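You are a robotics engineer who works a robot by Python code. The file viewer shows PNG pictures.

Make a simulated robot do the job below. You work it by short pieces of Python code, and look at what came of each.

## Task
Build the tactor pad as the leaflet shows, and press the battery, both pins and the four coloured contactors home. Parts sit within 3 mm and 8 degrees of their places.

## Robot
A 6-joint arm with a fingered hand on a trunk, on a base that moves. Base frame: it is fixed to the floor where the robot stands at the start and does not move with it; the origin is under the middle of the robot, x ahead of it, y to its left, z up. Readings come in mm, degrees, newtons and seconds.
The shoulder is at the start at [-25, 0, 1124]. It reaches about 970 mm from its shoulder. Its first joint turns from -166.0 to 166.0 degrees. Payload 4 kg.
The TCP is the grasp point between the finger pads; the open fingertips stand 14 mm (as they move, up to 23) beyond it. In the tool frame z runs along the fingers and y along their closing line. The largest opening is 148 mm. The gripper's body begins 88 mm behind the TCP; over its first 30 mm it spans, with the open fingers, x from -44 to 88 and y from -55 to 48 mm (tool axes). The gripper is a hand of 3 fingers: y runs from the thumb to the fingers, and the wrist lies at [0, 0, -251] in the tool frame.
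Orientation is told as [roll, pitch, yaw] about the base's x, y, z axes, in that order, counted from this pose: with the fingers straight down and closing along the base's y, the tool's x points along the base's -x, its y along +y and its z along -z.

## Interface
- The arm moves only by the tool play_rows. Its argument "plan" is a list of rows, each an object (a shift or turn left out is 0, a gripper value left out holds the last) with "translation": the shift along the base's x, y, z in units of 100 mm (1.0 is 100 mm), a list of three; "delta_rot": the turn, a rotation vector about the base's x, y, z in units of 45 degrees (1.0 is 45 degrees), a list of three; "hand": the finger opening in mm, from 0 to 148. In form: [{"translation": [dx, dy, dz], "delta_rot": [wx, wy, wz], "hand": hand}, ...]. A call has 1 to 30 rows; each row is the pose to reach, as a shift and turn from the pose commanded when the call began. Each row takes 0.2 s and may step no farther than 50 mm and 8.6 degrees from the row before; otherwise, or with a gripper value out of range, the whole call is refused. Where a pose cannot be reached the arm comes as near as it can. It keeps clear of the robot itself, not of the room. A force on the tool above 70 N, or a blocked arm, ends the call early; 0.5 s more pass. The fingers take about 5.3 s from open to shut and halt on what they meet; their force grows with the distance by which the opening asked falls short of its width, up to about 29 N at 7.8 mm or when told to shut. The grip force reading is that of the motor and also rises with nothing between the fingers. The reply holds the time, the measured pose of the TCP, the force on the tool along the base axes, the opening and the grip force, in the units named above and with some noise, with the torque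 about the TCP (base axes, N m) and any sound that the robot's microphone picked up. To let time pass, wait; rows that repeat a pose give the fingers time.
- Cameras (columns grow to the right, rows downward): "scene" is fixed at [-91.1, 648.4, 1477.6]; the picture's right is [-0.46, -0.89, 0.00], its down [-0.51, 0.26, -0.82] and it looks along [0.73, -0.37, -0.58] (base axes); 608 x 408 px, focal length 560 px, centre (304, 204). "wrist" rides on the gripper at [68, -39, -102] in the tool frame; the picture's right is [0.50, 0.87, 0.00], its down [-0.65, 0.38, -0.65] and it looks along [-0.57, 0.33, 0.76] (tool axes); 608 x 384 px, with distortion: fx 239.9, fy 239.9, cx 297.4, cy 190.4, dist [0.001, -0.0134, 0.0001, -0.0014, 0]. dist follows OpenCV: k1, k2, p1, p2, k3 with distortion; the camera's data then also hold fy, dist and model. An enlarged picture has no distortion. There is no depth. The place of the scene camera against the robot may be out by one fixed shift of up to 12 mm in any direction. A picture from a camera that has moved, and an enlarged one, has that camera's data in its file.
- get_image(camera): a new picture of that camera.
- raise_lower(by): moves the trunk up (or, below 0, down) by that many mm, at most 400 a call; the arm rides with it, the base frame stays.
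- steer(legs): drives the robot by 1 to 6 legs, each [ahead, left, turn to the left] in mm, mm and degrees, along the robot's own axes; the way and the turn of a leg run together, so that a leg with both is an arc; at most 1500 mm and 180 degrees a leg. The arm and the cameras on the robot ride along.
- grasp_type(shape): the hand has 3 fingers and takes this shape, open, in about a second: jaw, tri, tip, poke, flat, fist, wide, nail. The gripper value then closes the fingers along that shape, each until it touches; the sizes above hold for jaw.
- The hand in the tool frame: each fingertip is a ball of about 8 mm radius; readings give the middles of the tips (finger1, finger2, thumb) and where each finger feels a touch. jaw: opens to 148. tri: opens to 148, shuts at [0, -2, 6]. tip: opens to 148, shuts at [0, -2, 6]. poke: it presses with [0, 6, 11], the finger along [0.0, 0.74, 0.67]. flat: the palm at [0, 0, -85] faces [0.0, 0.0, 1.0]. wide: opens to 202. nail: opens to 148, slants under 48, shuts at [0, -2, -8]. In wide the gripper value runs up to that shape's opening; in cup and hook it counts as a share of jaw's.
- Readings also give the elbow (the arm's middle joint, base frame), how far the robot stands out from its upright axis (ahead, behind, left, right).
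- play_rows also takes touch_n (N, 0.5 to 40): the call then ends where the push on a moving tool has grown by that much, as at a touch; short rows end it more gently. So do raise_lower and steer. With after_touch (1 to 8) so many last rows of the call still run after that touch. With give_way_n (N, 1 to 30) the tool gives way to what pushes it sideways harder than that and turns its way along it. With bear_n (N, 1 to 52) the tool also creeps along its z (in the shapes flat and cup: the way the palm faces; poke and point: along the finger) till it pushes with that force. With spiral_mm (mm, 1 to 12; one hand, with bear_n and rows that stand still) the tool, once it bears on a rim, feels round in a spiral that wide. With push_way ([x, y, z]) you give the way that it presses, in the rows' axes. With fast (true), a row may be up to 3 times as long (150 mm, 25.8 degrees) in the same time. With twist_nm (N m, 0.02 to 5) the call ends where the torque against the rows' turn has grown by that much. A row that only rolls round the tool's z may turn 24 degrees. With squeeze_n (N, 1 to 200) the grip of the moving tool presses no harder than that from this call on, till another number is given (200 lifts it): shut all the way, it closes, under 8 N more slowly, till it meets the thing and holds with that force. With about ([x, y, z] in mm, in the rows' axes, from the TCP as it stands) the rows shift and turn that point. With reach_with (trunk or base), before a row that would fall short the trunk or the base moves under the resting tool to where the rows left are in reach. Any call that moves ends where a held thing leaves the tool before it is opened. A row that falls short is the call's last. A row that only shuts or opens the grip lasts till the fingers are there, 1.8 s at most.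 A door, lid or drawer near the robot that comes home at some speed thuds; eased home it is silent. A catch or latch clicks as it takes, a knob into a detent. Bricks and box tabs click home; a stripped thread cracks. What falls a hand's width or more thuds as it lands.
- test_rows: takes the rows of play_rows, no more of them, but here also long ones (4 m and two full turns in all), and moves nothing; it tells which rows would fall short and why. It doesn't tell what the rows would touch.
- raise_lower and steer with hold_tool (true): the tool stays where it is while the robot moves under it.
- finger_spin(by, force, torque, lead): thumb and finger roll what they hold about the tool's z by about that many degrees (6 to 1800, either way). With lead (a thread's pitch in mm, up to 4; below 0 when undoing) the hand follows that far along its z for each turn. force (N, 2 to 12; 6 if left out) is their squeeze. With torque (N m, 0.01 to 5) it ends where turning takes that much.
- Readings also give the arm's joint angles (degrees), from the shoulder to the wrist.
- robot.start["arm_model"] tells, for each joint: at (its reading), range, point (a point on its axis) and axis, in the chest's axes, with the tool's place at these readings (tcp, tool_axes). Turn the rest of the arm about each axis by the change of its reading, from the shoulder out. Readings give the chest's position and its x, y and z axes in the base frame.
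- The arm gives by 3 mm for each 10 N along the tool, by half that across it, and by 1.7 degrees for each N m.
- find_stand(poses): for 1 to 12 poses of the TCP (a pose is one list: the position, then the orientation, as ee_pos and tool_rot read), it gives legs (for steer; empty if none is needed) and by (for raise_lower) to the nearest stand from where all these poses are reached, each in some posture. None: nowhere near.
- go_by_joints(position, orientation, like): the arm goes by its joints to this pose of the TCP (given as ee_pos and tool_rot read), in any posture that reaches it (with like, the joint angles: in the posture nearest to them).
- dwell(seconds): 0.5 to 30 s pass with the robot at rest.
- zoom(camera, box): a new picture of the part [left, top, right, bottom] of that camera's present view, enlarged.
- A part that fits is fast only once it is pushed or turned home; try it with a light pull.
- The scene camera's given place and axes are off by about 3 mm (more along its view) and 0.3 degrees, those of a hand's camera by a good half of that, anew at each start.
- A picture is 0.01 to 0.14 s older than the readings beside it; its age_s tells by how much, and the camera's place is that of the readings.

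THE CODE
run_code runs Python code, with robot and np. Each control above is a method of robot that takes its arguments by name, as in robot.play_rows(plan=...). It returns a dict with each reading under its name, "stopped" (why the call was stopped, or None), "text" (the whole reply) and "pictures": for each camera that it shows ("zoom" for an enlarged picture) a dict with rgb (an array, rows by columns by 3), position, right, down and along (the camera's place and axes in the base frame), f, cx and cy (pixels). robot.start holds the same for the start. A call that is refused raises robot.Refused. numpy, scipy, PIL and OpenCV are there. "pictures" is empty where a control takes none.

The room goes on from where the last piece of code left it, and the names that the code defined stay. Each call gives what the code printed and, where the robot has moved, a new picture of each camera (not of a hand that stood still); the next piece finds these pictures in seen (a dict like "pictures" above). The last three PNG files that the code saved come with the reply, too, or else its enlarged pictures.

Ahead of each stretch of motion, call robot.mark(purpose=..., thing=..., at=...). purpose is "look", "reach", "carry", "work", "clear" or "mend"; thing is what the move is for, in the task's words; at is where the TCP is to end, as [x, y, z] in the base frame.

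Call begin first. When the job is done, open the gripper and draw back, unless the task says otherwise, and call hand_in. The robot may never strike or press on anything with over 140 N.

Request:
begin()

```text
The code runs in /workdir/runs/start0.
time: 0.0
ee_pos: [500.2, -50.7, 1109.3]
tool_rot: [0.0, 0.0, 0.0]
force: [0.3, -0.3, 1.1]
ft_torque: [0.02, 0.01, -0.03]
grip_width: 148.1
finger_force: 0.1
shape: jaw
fingertips: [[71.4, 40.6, 5.9], [-71.2, 40.5, 6.1], [-0.5, -81.4, 6.3]]
joint angles: [5.8, 17.0, 0.0, 86.2, 0.8, 69.1, -96.1]
elbow: [164.2, -12.8, 1444.0]
trunk travel left (down, up): [-274.0, 43.0]
robot x, y, heading: [-0.6, -3.1, -0.3]
stands out: [583.0, 279.0, 332.0, 260.0]
chest position: [-54.5, 0.1, 1128.5]
chest axes: [[0.9911, 0.0, -0.1332], [0.0, 1.0, 0.0], [0.1332, 0.0, 0.9911]]
at 0 s; pictures: scene, wrist
```

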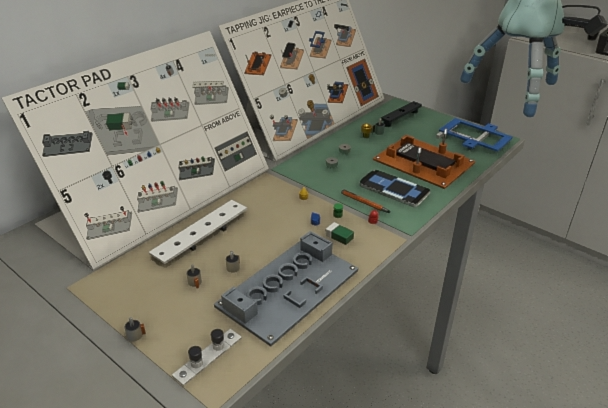

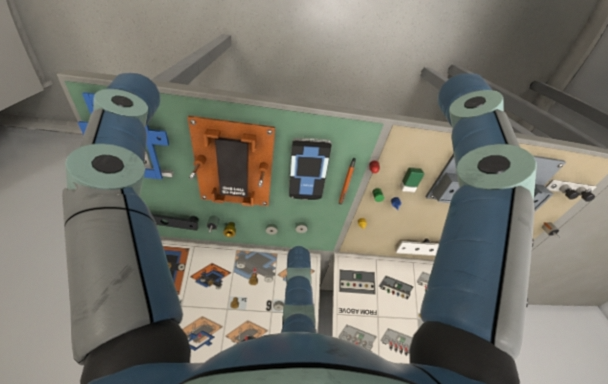

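```python
from PIL import Image
import json
print(robot.start.keys())
for k,v in robot.start.items():
    if k not in('pictures','text'): print(k,v)
for c,p in robot.start['pictures'].items():
    print(c,{k:v for k,v in p.items() if k!='rgb'})
def zs(cam,box,name):
    r=robot.zoom(camera=cam,box=box)
    p=r['pictures']['zoom']
    Image.fromarray(p['rgb']).save(name)
    return p
p=zs('scene',[0,20,280,270],'a.png'); print(p['rgb'].shape,{k:v for k,v in p.items() if k!='rgb'})
p=zs('scene',[10,70,160,180],'b.png')
p=zs('scene',[120,40,260,140],'c.png')
```

```text
dict_keys(['stopped', 'text', 'time', 'ee_pos', 'tool_rot', 'force', 'ft_torque', 'grip_width', 'finger_force', 'shape', 'fingertips', 'joint angles', 'elbow', 'trunk travel left (down, up)', 'robot x, y, heading', 'stands out', 'chest position', 'chest axes', 'pictures', 'arm_model'])
stopped None
time 0.0
ee_pos [500.2, -50.7, 1109.3]
tool_rot [0.0, 0.0, 0.0]
force [0.3, -0.3, 1.1]
ft_torque [0.02, 0.01, -0.03]
grip_width 148.1
finger_force 0.1
shape jaw
fingertips [[71.4, 40.6, 5.9], [-71.2, 40.5, 6.1], [-0.5, -81.4, 6.3]]
joint angles [5.8, 17.0, 0.0, 86.2, 0.8, 69.1, -96.1]
elbow [164.2, -12.8, 1444.0]
trunk travel left (down, up) [-274.0, 43.0]
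robot x, y, heading [-0.6, -3.1, -0.3]
stands out [583.0, 279.0, 332.0, 260.0]
chest position [-54.5, 0.1, 1128.5]
chest axes [[0.9911, 0.0, -0.1332], [0.0, 1.0, 0.0], [0.1332, 0.0, 0.9911]]
arm_model {'at': [5.81, 17.04, 0.0, 86.24, 0.83, 69.08, -96.09], 'range': [[-164.0, 164.0], [-84.0, 118.0], [0.0, 0.0], [2.0, 147.0], [-164.0, 164.0], [-115.0, 115.0], [-172.0, 172.0]], 'point': [[30.0, 0.0, -167.5], [30.0, 0.0, 0.0], [62.8, -3.3, 107.4], [175.3, -14.8, 346.8], [291.1, -26.6, 358.4], [518.6, -49.7, 304.4], [528.0, -49.7, 235.0]], 'axis': [[0.0, 0.0, -1.0], [0.1013, 0.9949, 0.0], [0.0, 0.0, 0.0], [0.1013, 0.9949, 0.0], [0.9682, -0.0986, -0.2298], [0.1046, 0.9944, 0.0141], [0.1335, 0.0, -0.9911]], 'slides': [False, False, False, False, False, False, False], 'tcp': [552.1, -49.7, 56.0], 'tool_axes': [[-0.9911, -0.0005, -0.1335], [-0.0005, 1.0, 0.0], [0.1335, 0.0, -0.9911]]}
scene {'position': array([ -91.1,  648.4, 1477.6]), 'right': array([-0.4579, -0.889 ,  0.    ]), 'down': array([-0.5121,  0.2638, -0.8174]), 'along': array([ 0.7267, -0.3743, -0.5761]), 'f': 560.5, 'cx': 304.0, 'cy': 204.0, 'age_s': 0.094}
wrist {'position': array([ 433.6,  -88.8, 1213.4]), 'right': array([-0.5009,  0.8655, -0.0017]), 'down': array([0.6543, 0.38  , 0.6539]), 'along': array([ 0.5665,  0.3263, -0.7567]), 'f': 239.9, 'cx': 297.4, 'cy': 190.4, 'fy': 239.9, 'dist': array([ 0.001 , -0.0134,  0.0001, -0.0014,  0.    ]), 'model': 'radial', 'age_s': 0.106}
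(408, 608, 3) {'position': array([ -91.1,  648.4, 1477.6]), 'right': array([-0.4579, -0.889 ,  0.    ]), 'down': array([-0.5121,  0.2638, -0.8174]), 'along': array([ 0.7267, -0.3743, -0.5761]), 'f': 914.7, 'cx': 496.1, 'cy': 300.3, 'age_s': 0.094}
at 0 s; pictures: a.png, b.png, c.png
```

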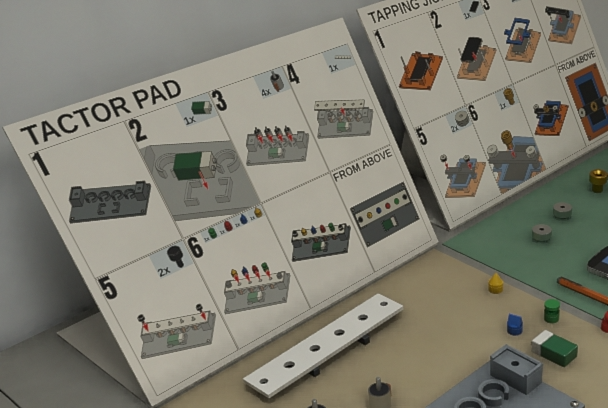

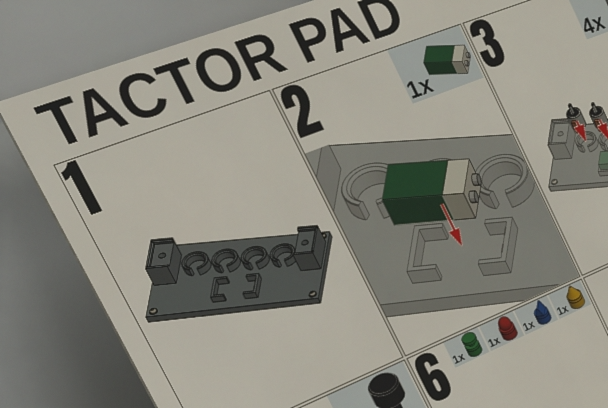

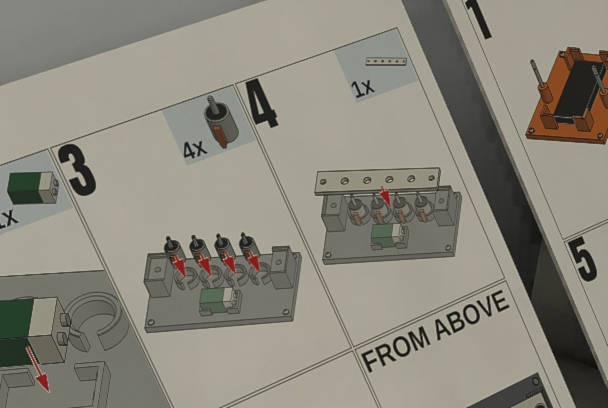

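```python
def zs(cam,box,name,up=2):
    r=robot.zoom(camera=cam,box=box)
    p=r['pictures']['zoom']
    im=Image.fromarray(p['rgb'])
    im=im.resize((im.width*up,im.height*up),Image.LANCZOS)
    im.save(name)
    return p
p=zs('scene',[55,160,155,260],'a.png')
p=zs('scene',[110,140,200,220],'b.png')
p=zs('scene',[170,115,270,185],'c.png')
```

```text
at 0 s; pictures: a.png, b.png, c.png
```

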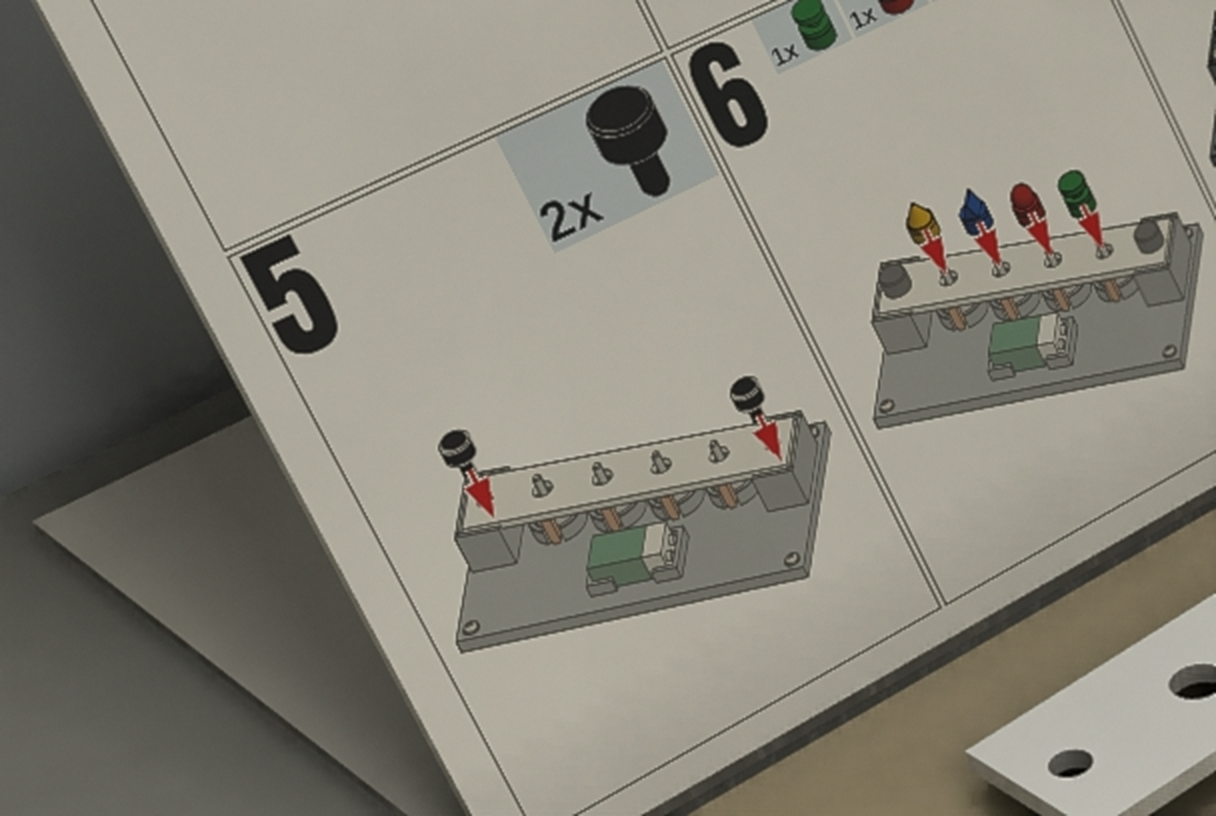

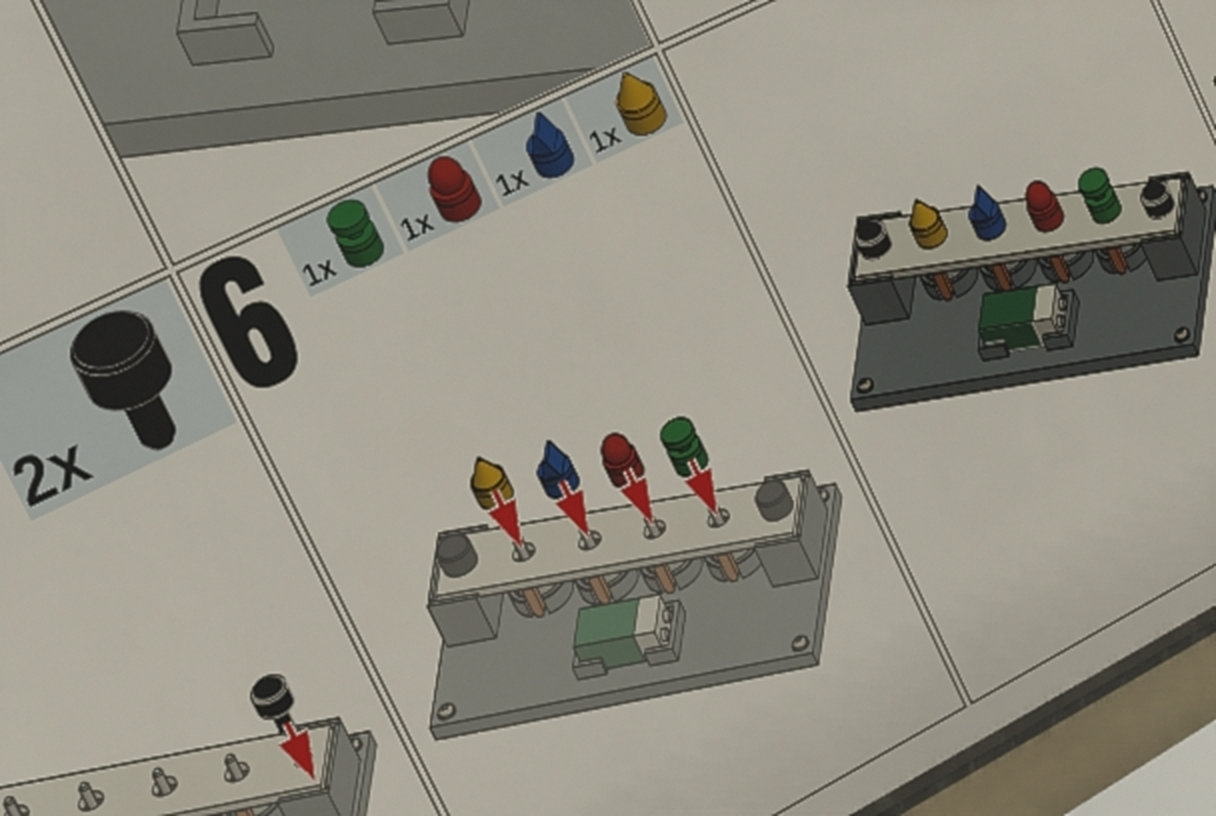

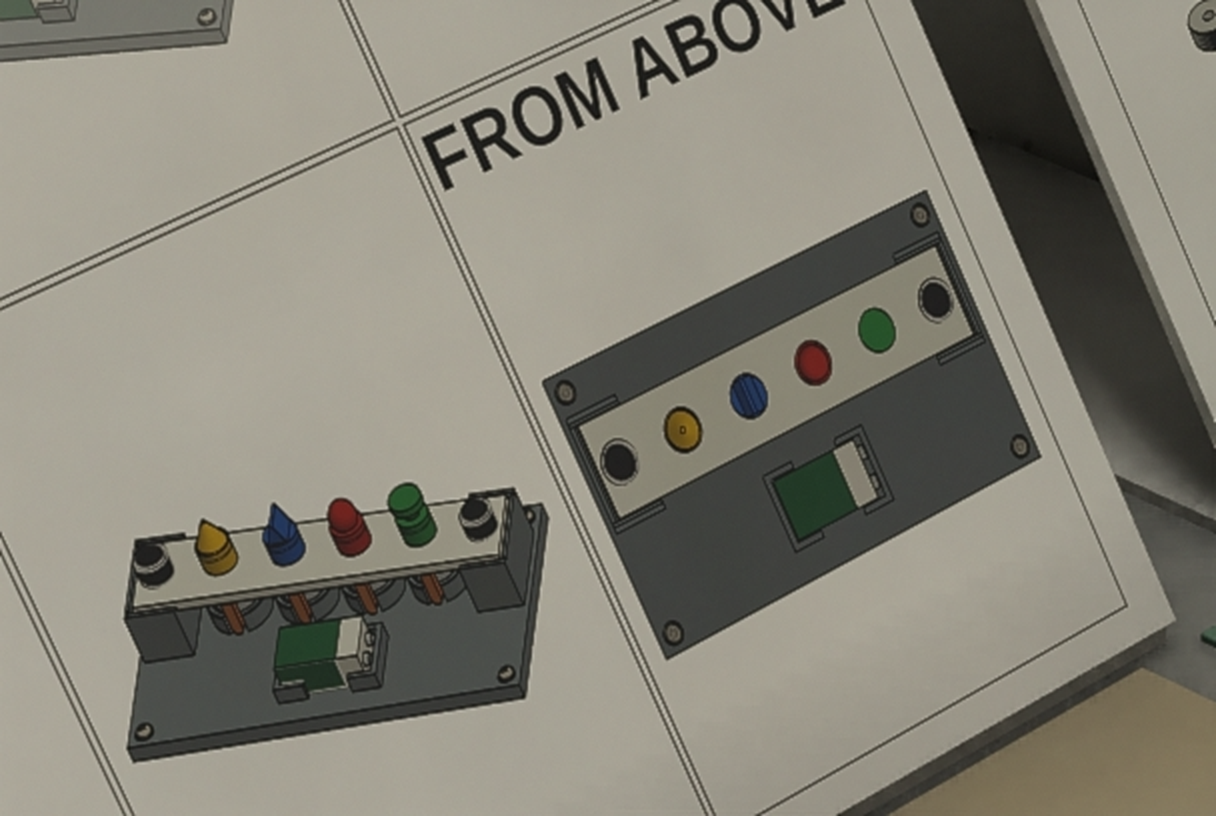

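```python
p=zs('scene',[82,85,162,160],'a.png')
p=zs('scene',[135,60,205,128],'b.png')
p=zs('scene',[175,50,245,118],'c.png')
```

```text
at 0 s; pictures: a.png, b.png, c.png
```

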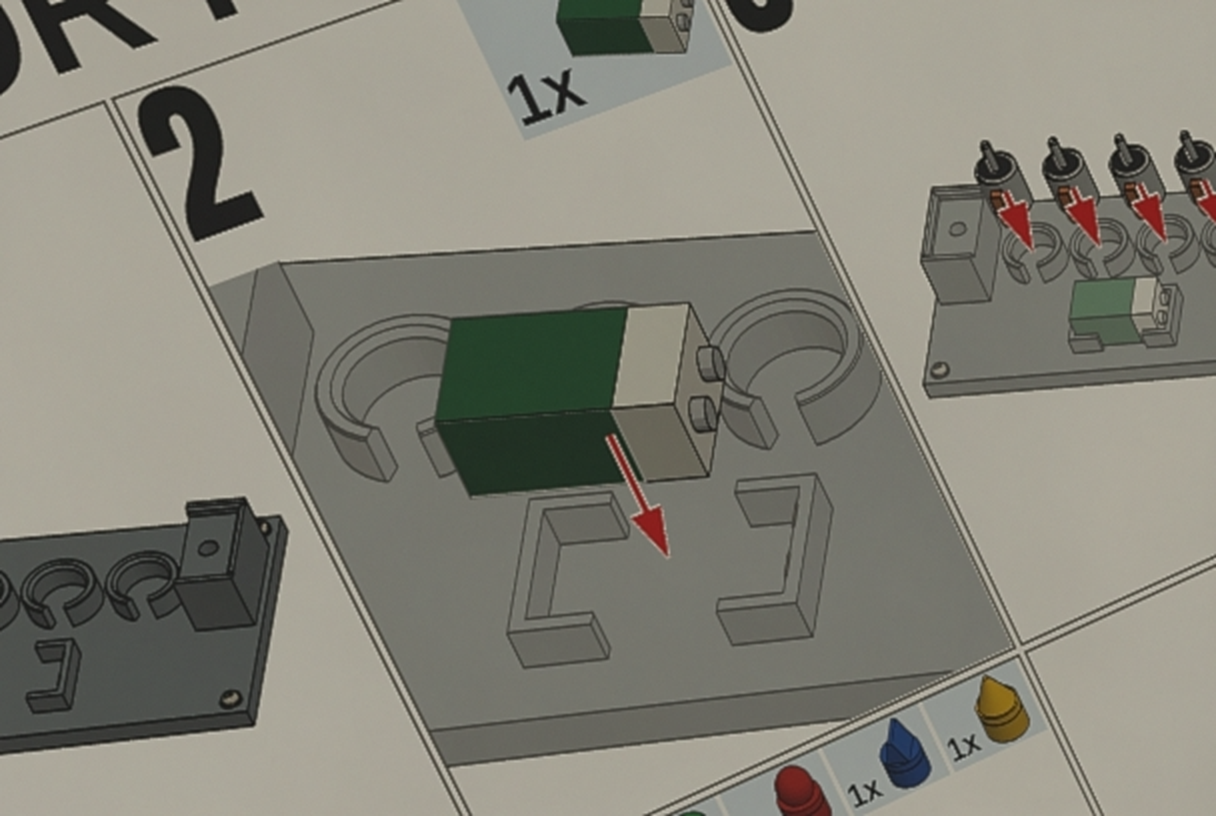

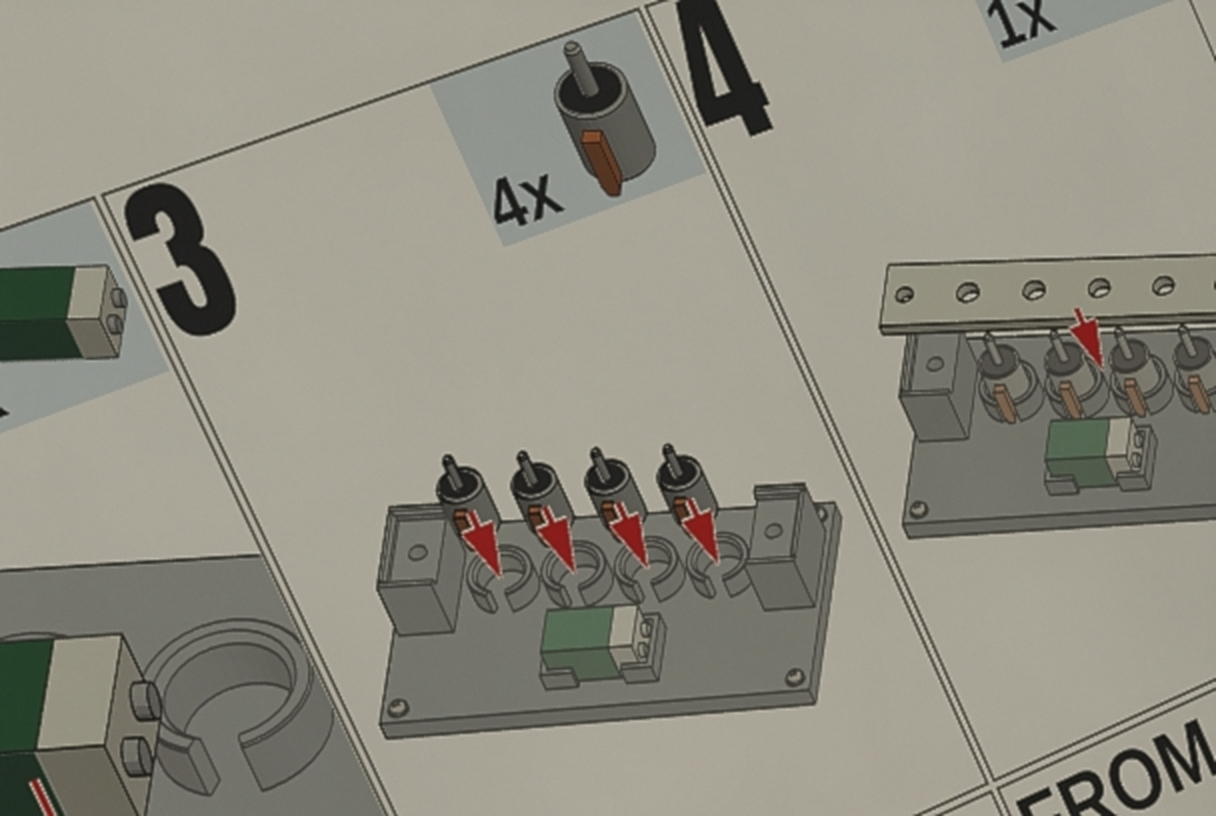

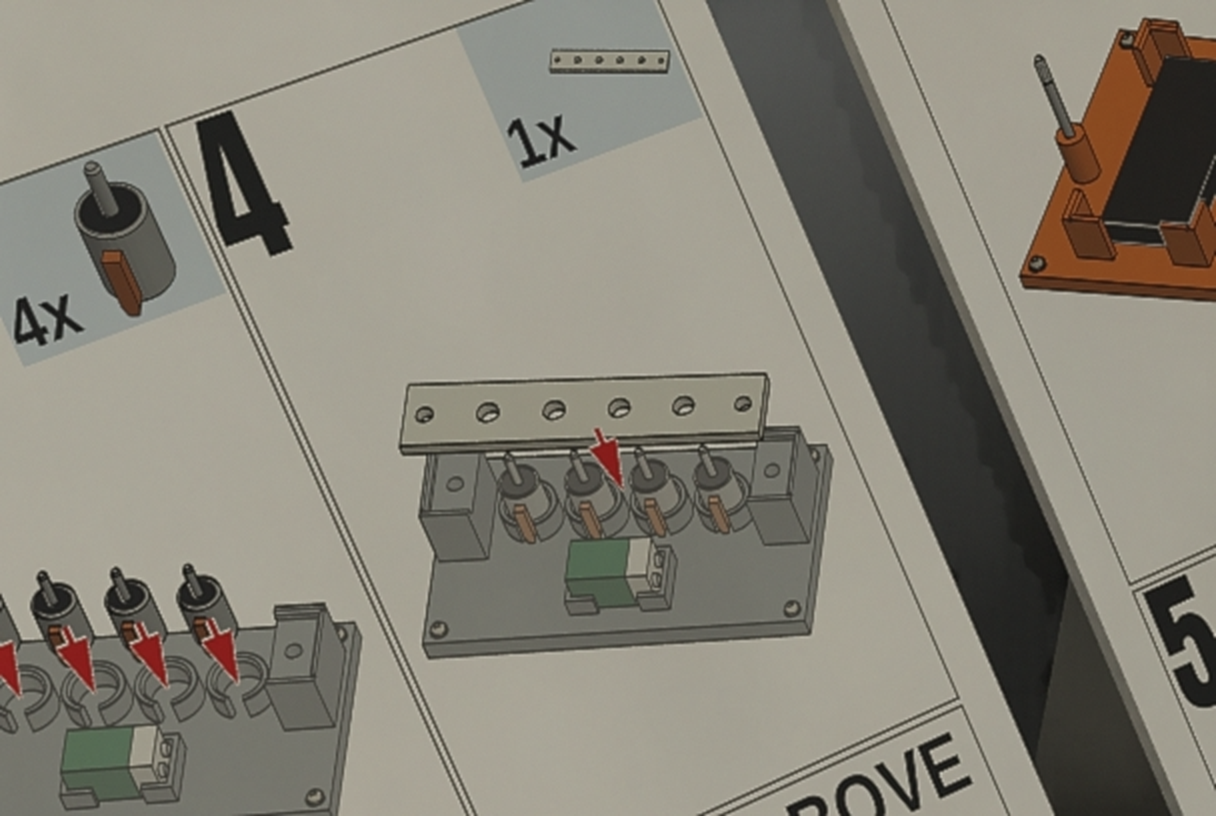

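```python
pA=zs('scene',[100,170,410,400],'a.png')
pB=zs('scene',[205,220,365,350],'b.png')
pC=zs('scene',[285,180,390,255],'c.png')
```

```text
at 0 s; pictures: a.png, b.png, c.png
```

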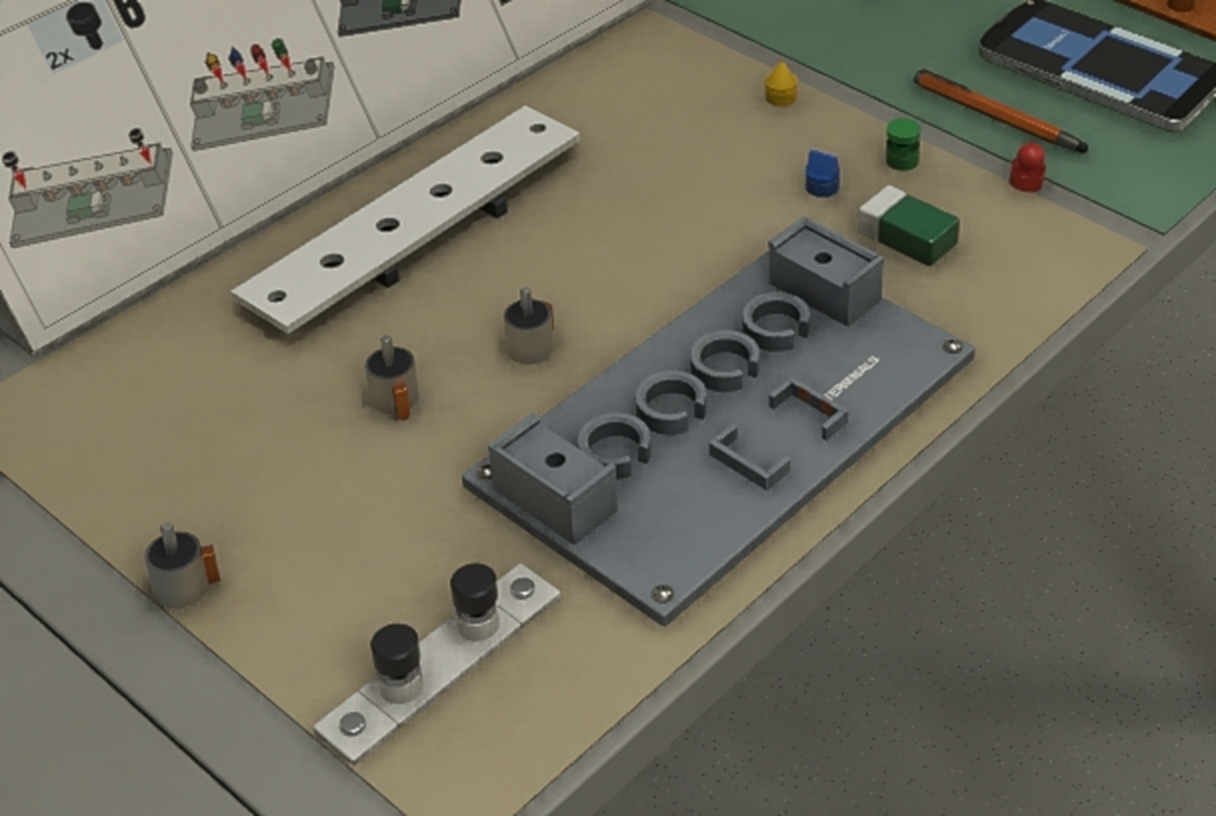

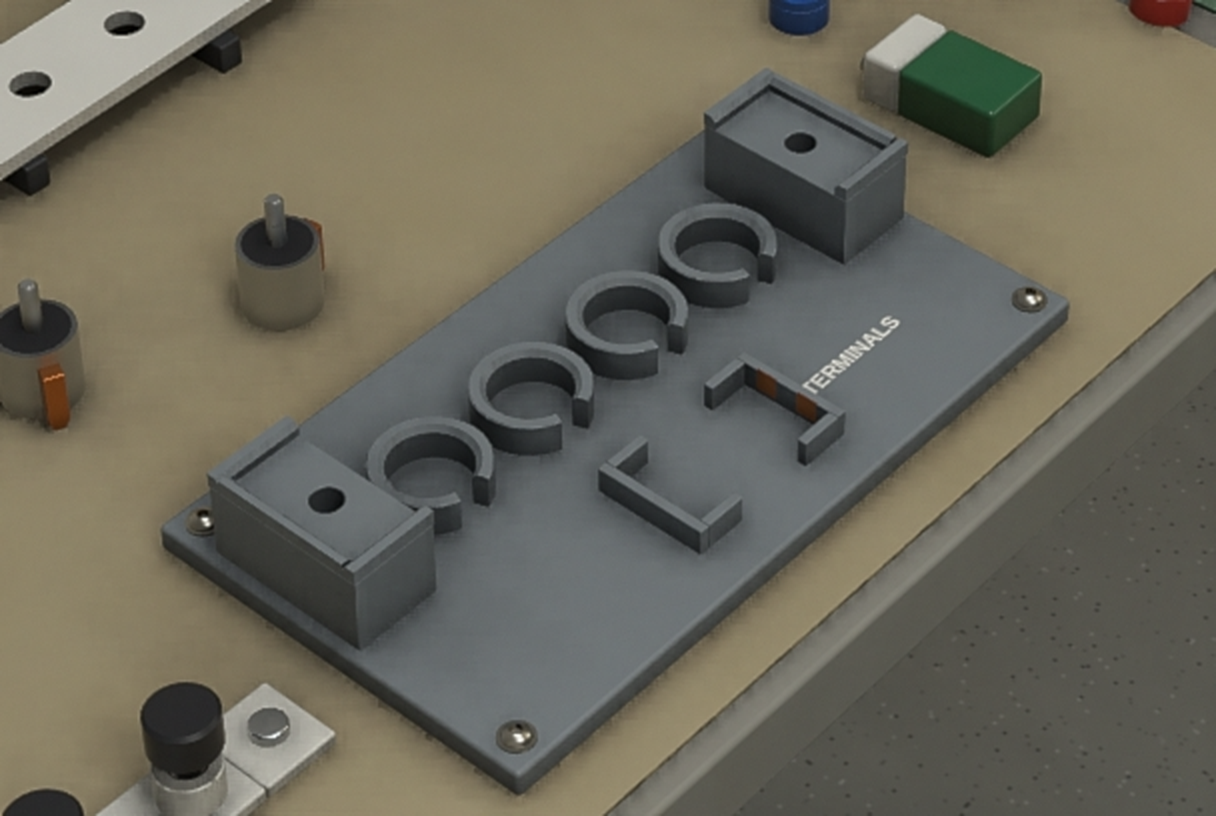

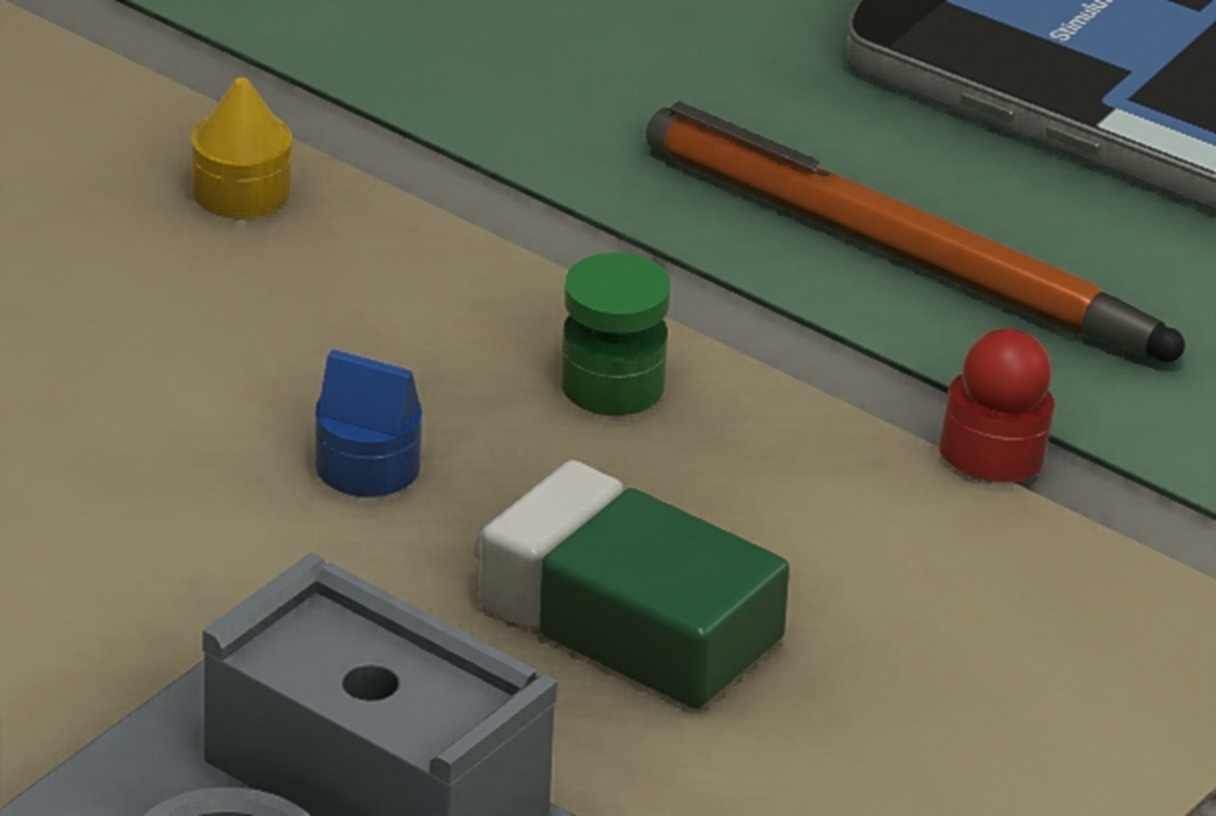

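```python
p=zs('scene',[310,85,530,220],'a.png')
p=zs('scene',[350,105,410,150],'b.png')
p=zs('wrist',[150,170,330,260],'c.png')
```

```text
at 0 s; pictures: a.png, b.png, c.png
```

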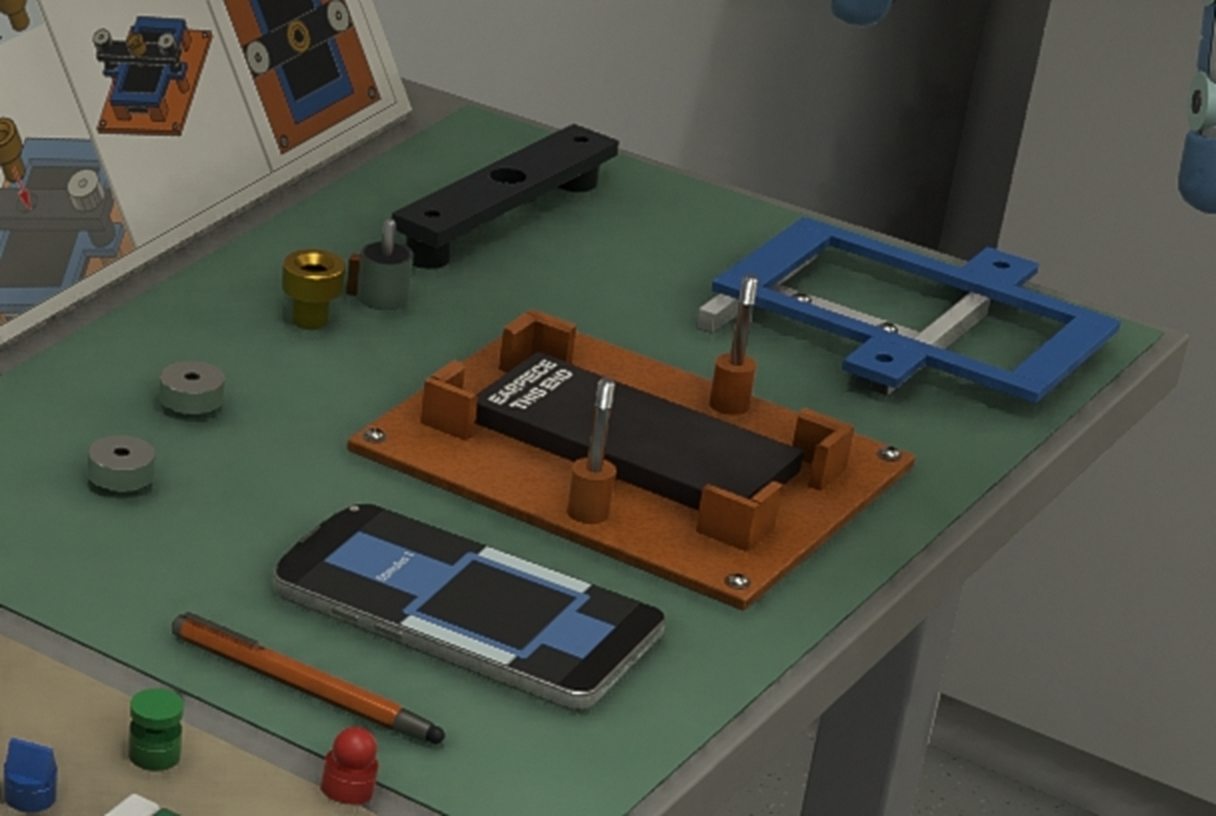

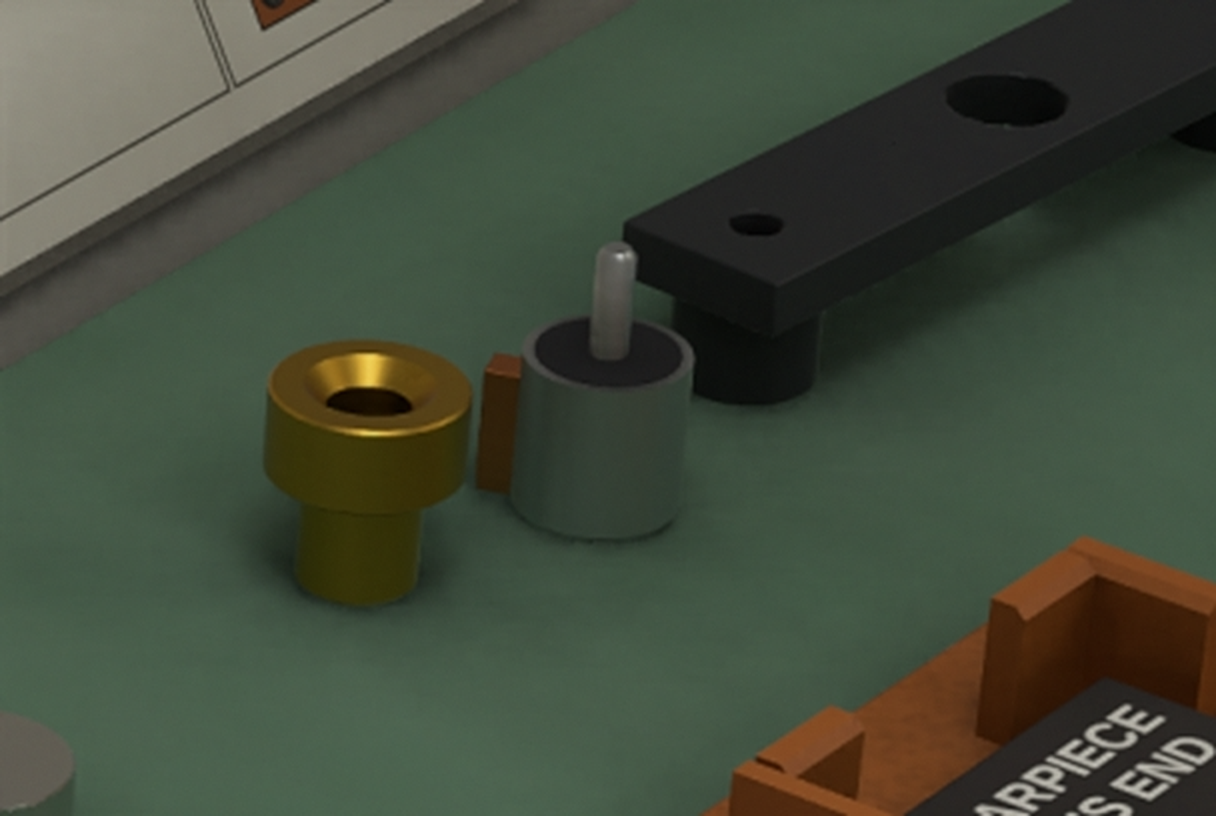

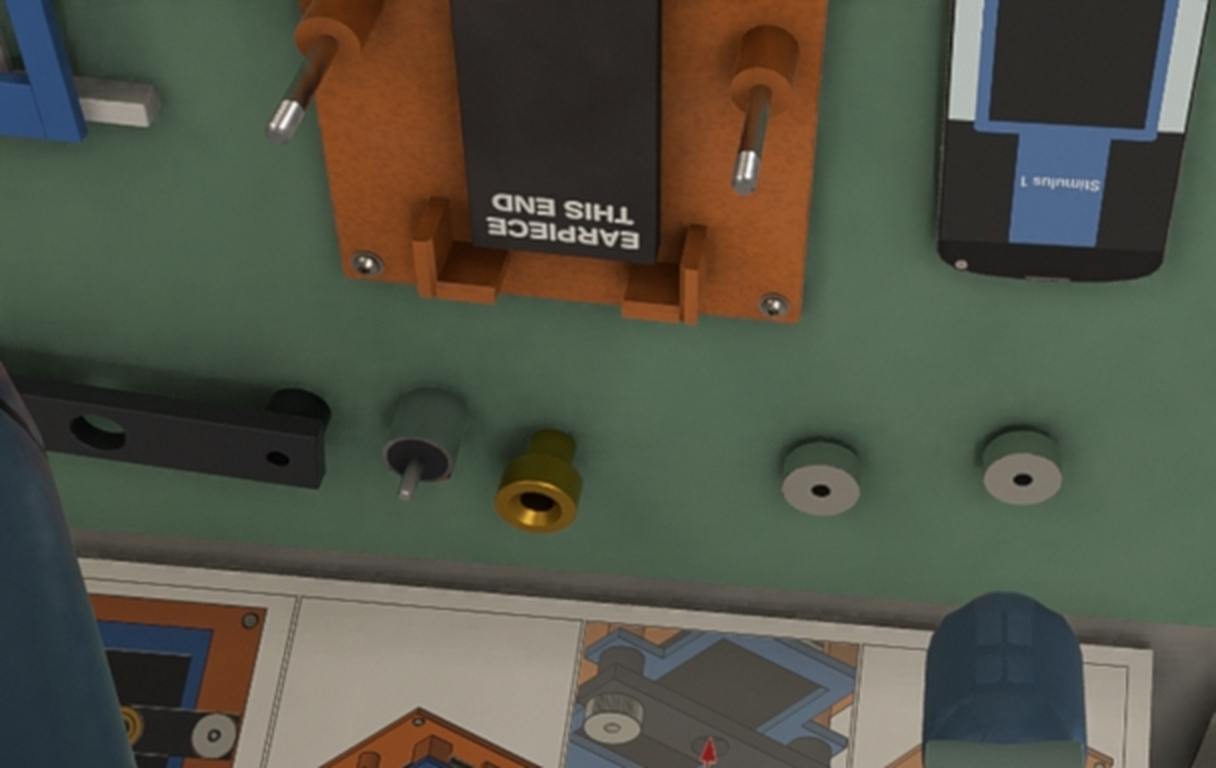

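```python
W0a=zs('wrist',[345,145,455,240],'a.png')
W0b=zs('wrist',[510,140,608,250],'b.png')
W0c=zs('wrist',[170,105,360,225],'c.png')
for p in (W0a,W0b,W0c): print({k:v for k,v in p.items() if k!='rgb'})
```

```text
{'position': array([ 433.6,  -88.8, 1213.4]), 'right': array([-0.5009,  0.8655, -0.0017]), 'down': array([0.6543, 0.38  , 0.6539]), 'along': array([ 0.5665,  0.3263, -0.7567]), 'f': 964.9, 'cx': -110.6, 'cy': 183.4, 'age_s': 0.106}
{'position': array([ 433.6,  -88.8, 1213.4]), 'right': array([-0.5009,  0.8655, -0.0017]), 'down': array([0.6543, 0.38  , 0.6539]), 'along': array([ 0.5665,  0.3263, -0.7567]), 'f': 793.5, 'cx': -595.2, 'cy': 175.9, 'age_s': 0.106}
{'position': array([ 433.6,  -88.8, 1213.4]), 'right': array([-0.5009,  0.8655, -0.0017]), 'down': array([0.6543, 0.38  , 0.6539]), 'along': array([ 0.5665,  0.3263, -0.7567]), 'f': 767.0, 'cx': 407.0, 'cy': 273.3, 'age_s': 0.106}
at 0 s; pictures: a.png, b.png, c.png
```

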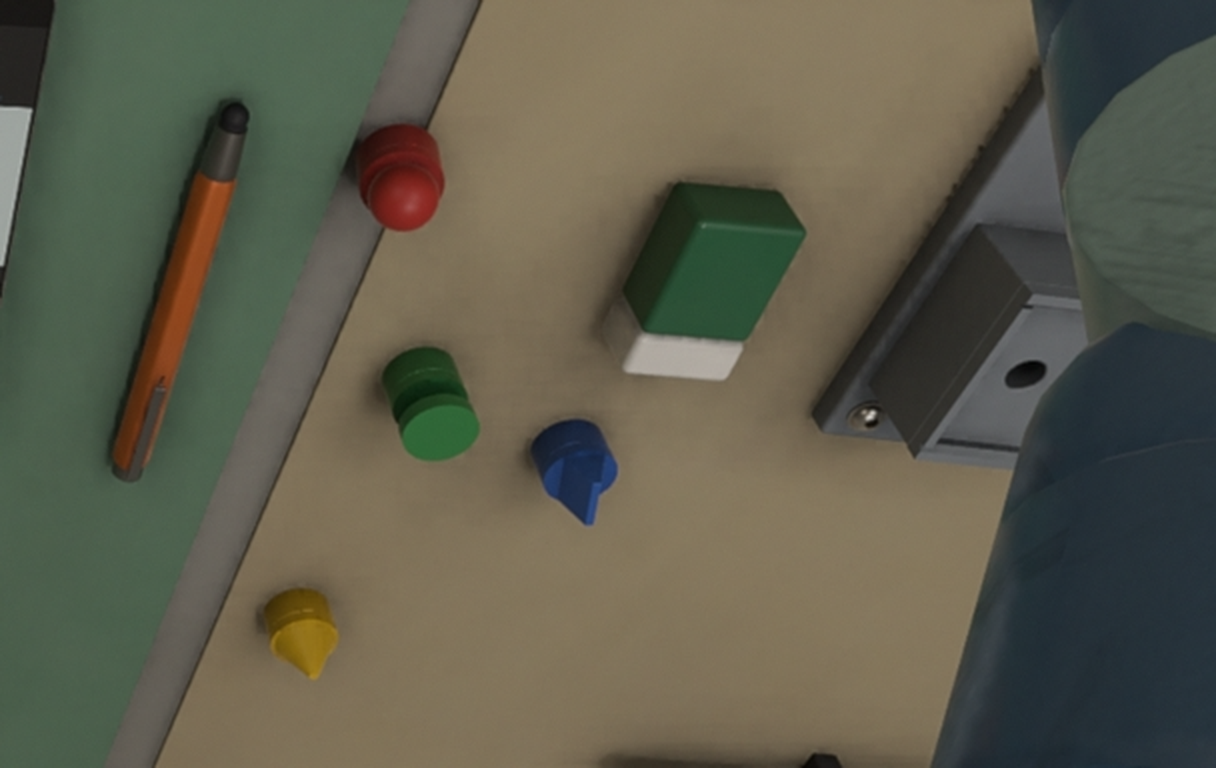

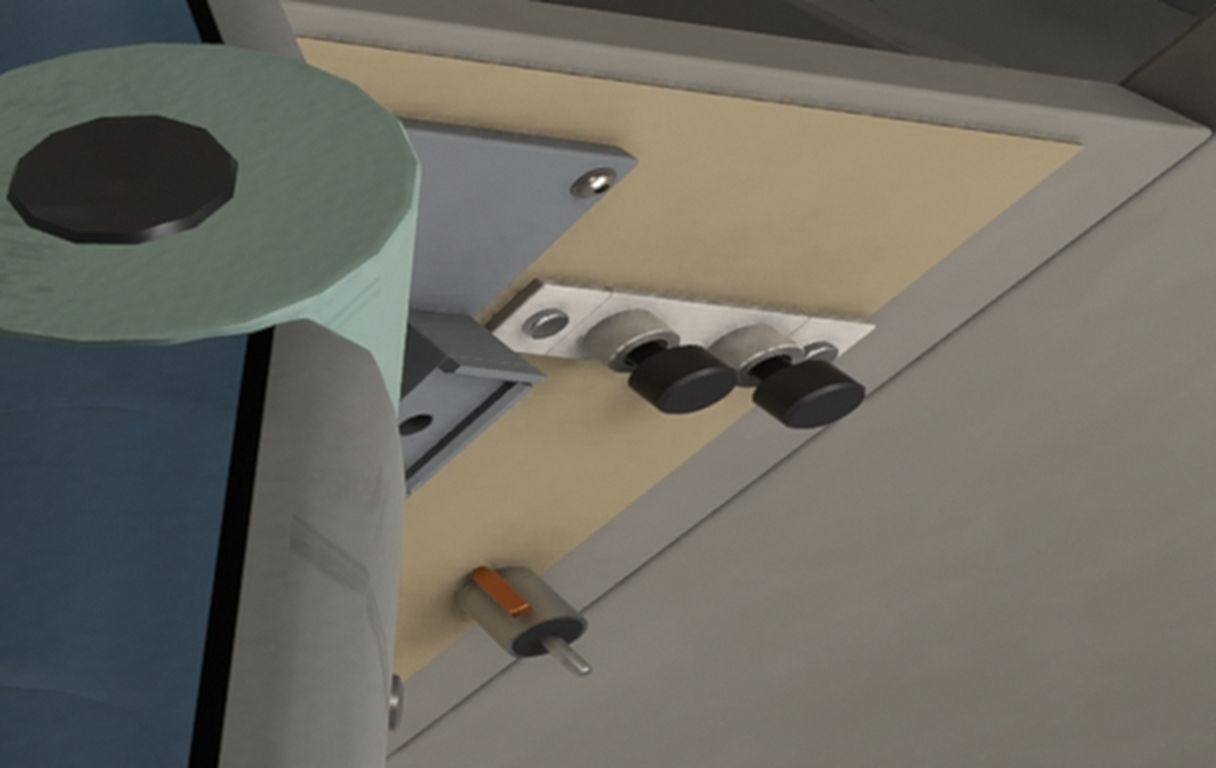

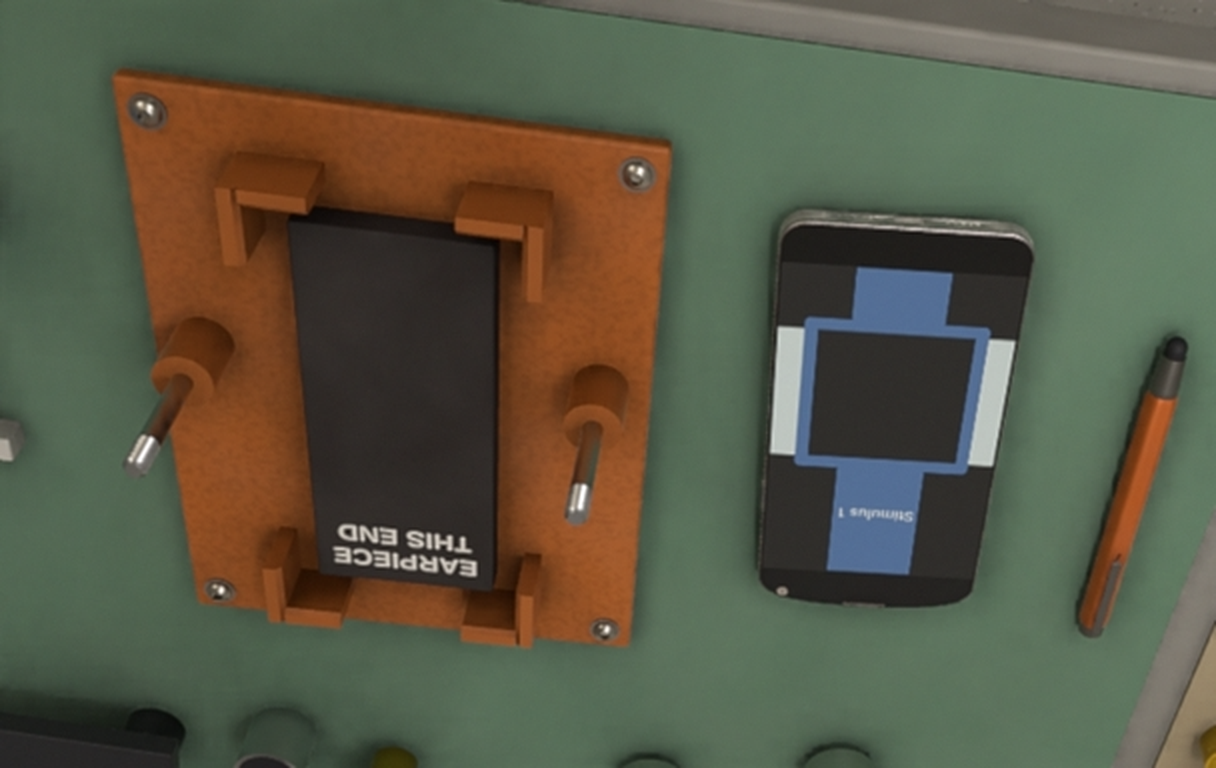

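```python
def ray(p,u,v,up=2):
    d=p['along']+p['right']*((u/up-p['cx'])/p['f'])+p['down']*((v/up-p['cy'])/p['f'])
    return np.array(p['position'],float),d/np.linalg.norm(d)
def onz(p,u,v,z,up=2):
    o,d=ray(p,u,v,up); return o+d*(z-o[2])/d[2]
def proj(p,X,up=2):
    X=np.atleast_2d(X)-p['position']
    M=np.linalg.inv(np.array([p['right'],p['down'],p['along']]).T)
    c=X@M.T
    return np.c_[(c[:,0]/c[:,2]*p['f']+p['cx'])*up,(c[:,1]/c[:,2]*p['f']+p['cy'])*up]
def tri(*obs):
    A=np.zeros((3,3));b=np.zeros(3);R=[]
    for p,u,v in obs:
        o,d=ray(p,u,v);M=np.eye(3)-np.outer(d,d);A+=M;b+=M@o;R.append((o,M))
    X=np.linalg.solve(A,b)
    return X,[np.round(M@(o-X),1) for o,M in R]
np.set_printoptions(precision=2,suppress=True,linewidth=150)
S1=zs('scene',[310,85,530,220],'x.png')
S2=zs('scene',[350,105,410,150],'x.png')
W0d=zs('wrist',[150,170,330,260],'x.png')
SD=zs('scene',[160,315,262,390],'a.png')
SE=zs('scene',[105,300,165,350],'b.png')
SF=zs('scene',[175,240,255,295],'c.png')
pts={'ytip':[(pC,241,80),(W0a,313,676)],
'gtop':[(pC,617,284),(W0a,440,432)],
'rball':[(pC,1007,371),(W0a,403,197)],
'holeR':[(pC,370,683),(W0a,1025,374)],
'pentip':[(pC,1165,343),(W0a,234,118)],
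'holeL':[(pB,326,499),(W0b,415,424)],
'screwFL':[(pB,516,735),(W0b,594,183)],
'os1':[(S1,890,453),(W0c,146,110)],
'os2':[(S1,738,580),(W0c,636,174)],
'os3':[(S1,374,434),(W0c,604,629)],
'nut1':[(S1,192,376),(W0d,821,490)],
'nut2':[(S1,121,452),(W0d,1023,479)],
't4tip':[(S2,617,248),(W0d,405,494)],
}
for k,o in pts.items(): print(k,*tri(*o))
```

```text
ytip [709.95 234.93 878.86] [array([1.7, 0.5, 1.9]), array([-1.7, -0.5, -1.9])]
gtop [627.82 204.97 876.45] [array([2. , 0.8, 1.9]), array([-2. , -0.8, -1.9])]
rball [582.81 154.66 870.48] [array([2.4, 1.1, 1.8]), array([-2.4, -1.1, -1.8])]
holeR [542.59 298.34 886.01] [array([2. , 0.9, 1.7]), array([-2. , -0.9, -1.7])]
pentip [590.28 116.32 858.77] [array([2.5, 1.2, 1.8]), array([-2.5, -1.2, -1.8])]
holeL [475.85 460.03 887.52] [array([2. , 0.8, 1.7]), array([-2. , -0.8, -1.7])]
screwFL [407.87 442.69 865.95] [array([2.2, 1.1, 1.5]), array([-2.2, -1.1, -1.5])]
os1 [ 663.47 -147.12  858.61] [array([3.3, 1.8, 1.8]), array([-3.3, -1.8, -1.8])]
os2 [617.45 -35.36 859.91] [array([3.1, 1.6, 1.8]), array([-3.1, -1.6, -1.8])]
os3 [767.34  24.87 858.96] [array([2.2, 0.8, 2.3]), array([-2.2, -0.8, -2.3])]
nut1 [829.21  72.02 866.65] [array([1.6, 0.4, 2. ]), array([-1.6, -0.4, -2. ])]
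nut2 [789.87 126.88 867.28] [array([1.6, 0.5, 1.9]), array([-1.6, -0.5, -1.9])]
t4tip [873.69 -49.68 887.25] [array([1.6, 0.4, 2.2]), array([-1.6, -0.4, -2.2])]
at 0 s; pictures: a.png, b.png, c.png
```

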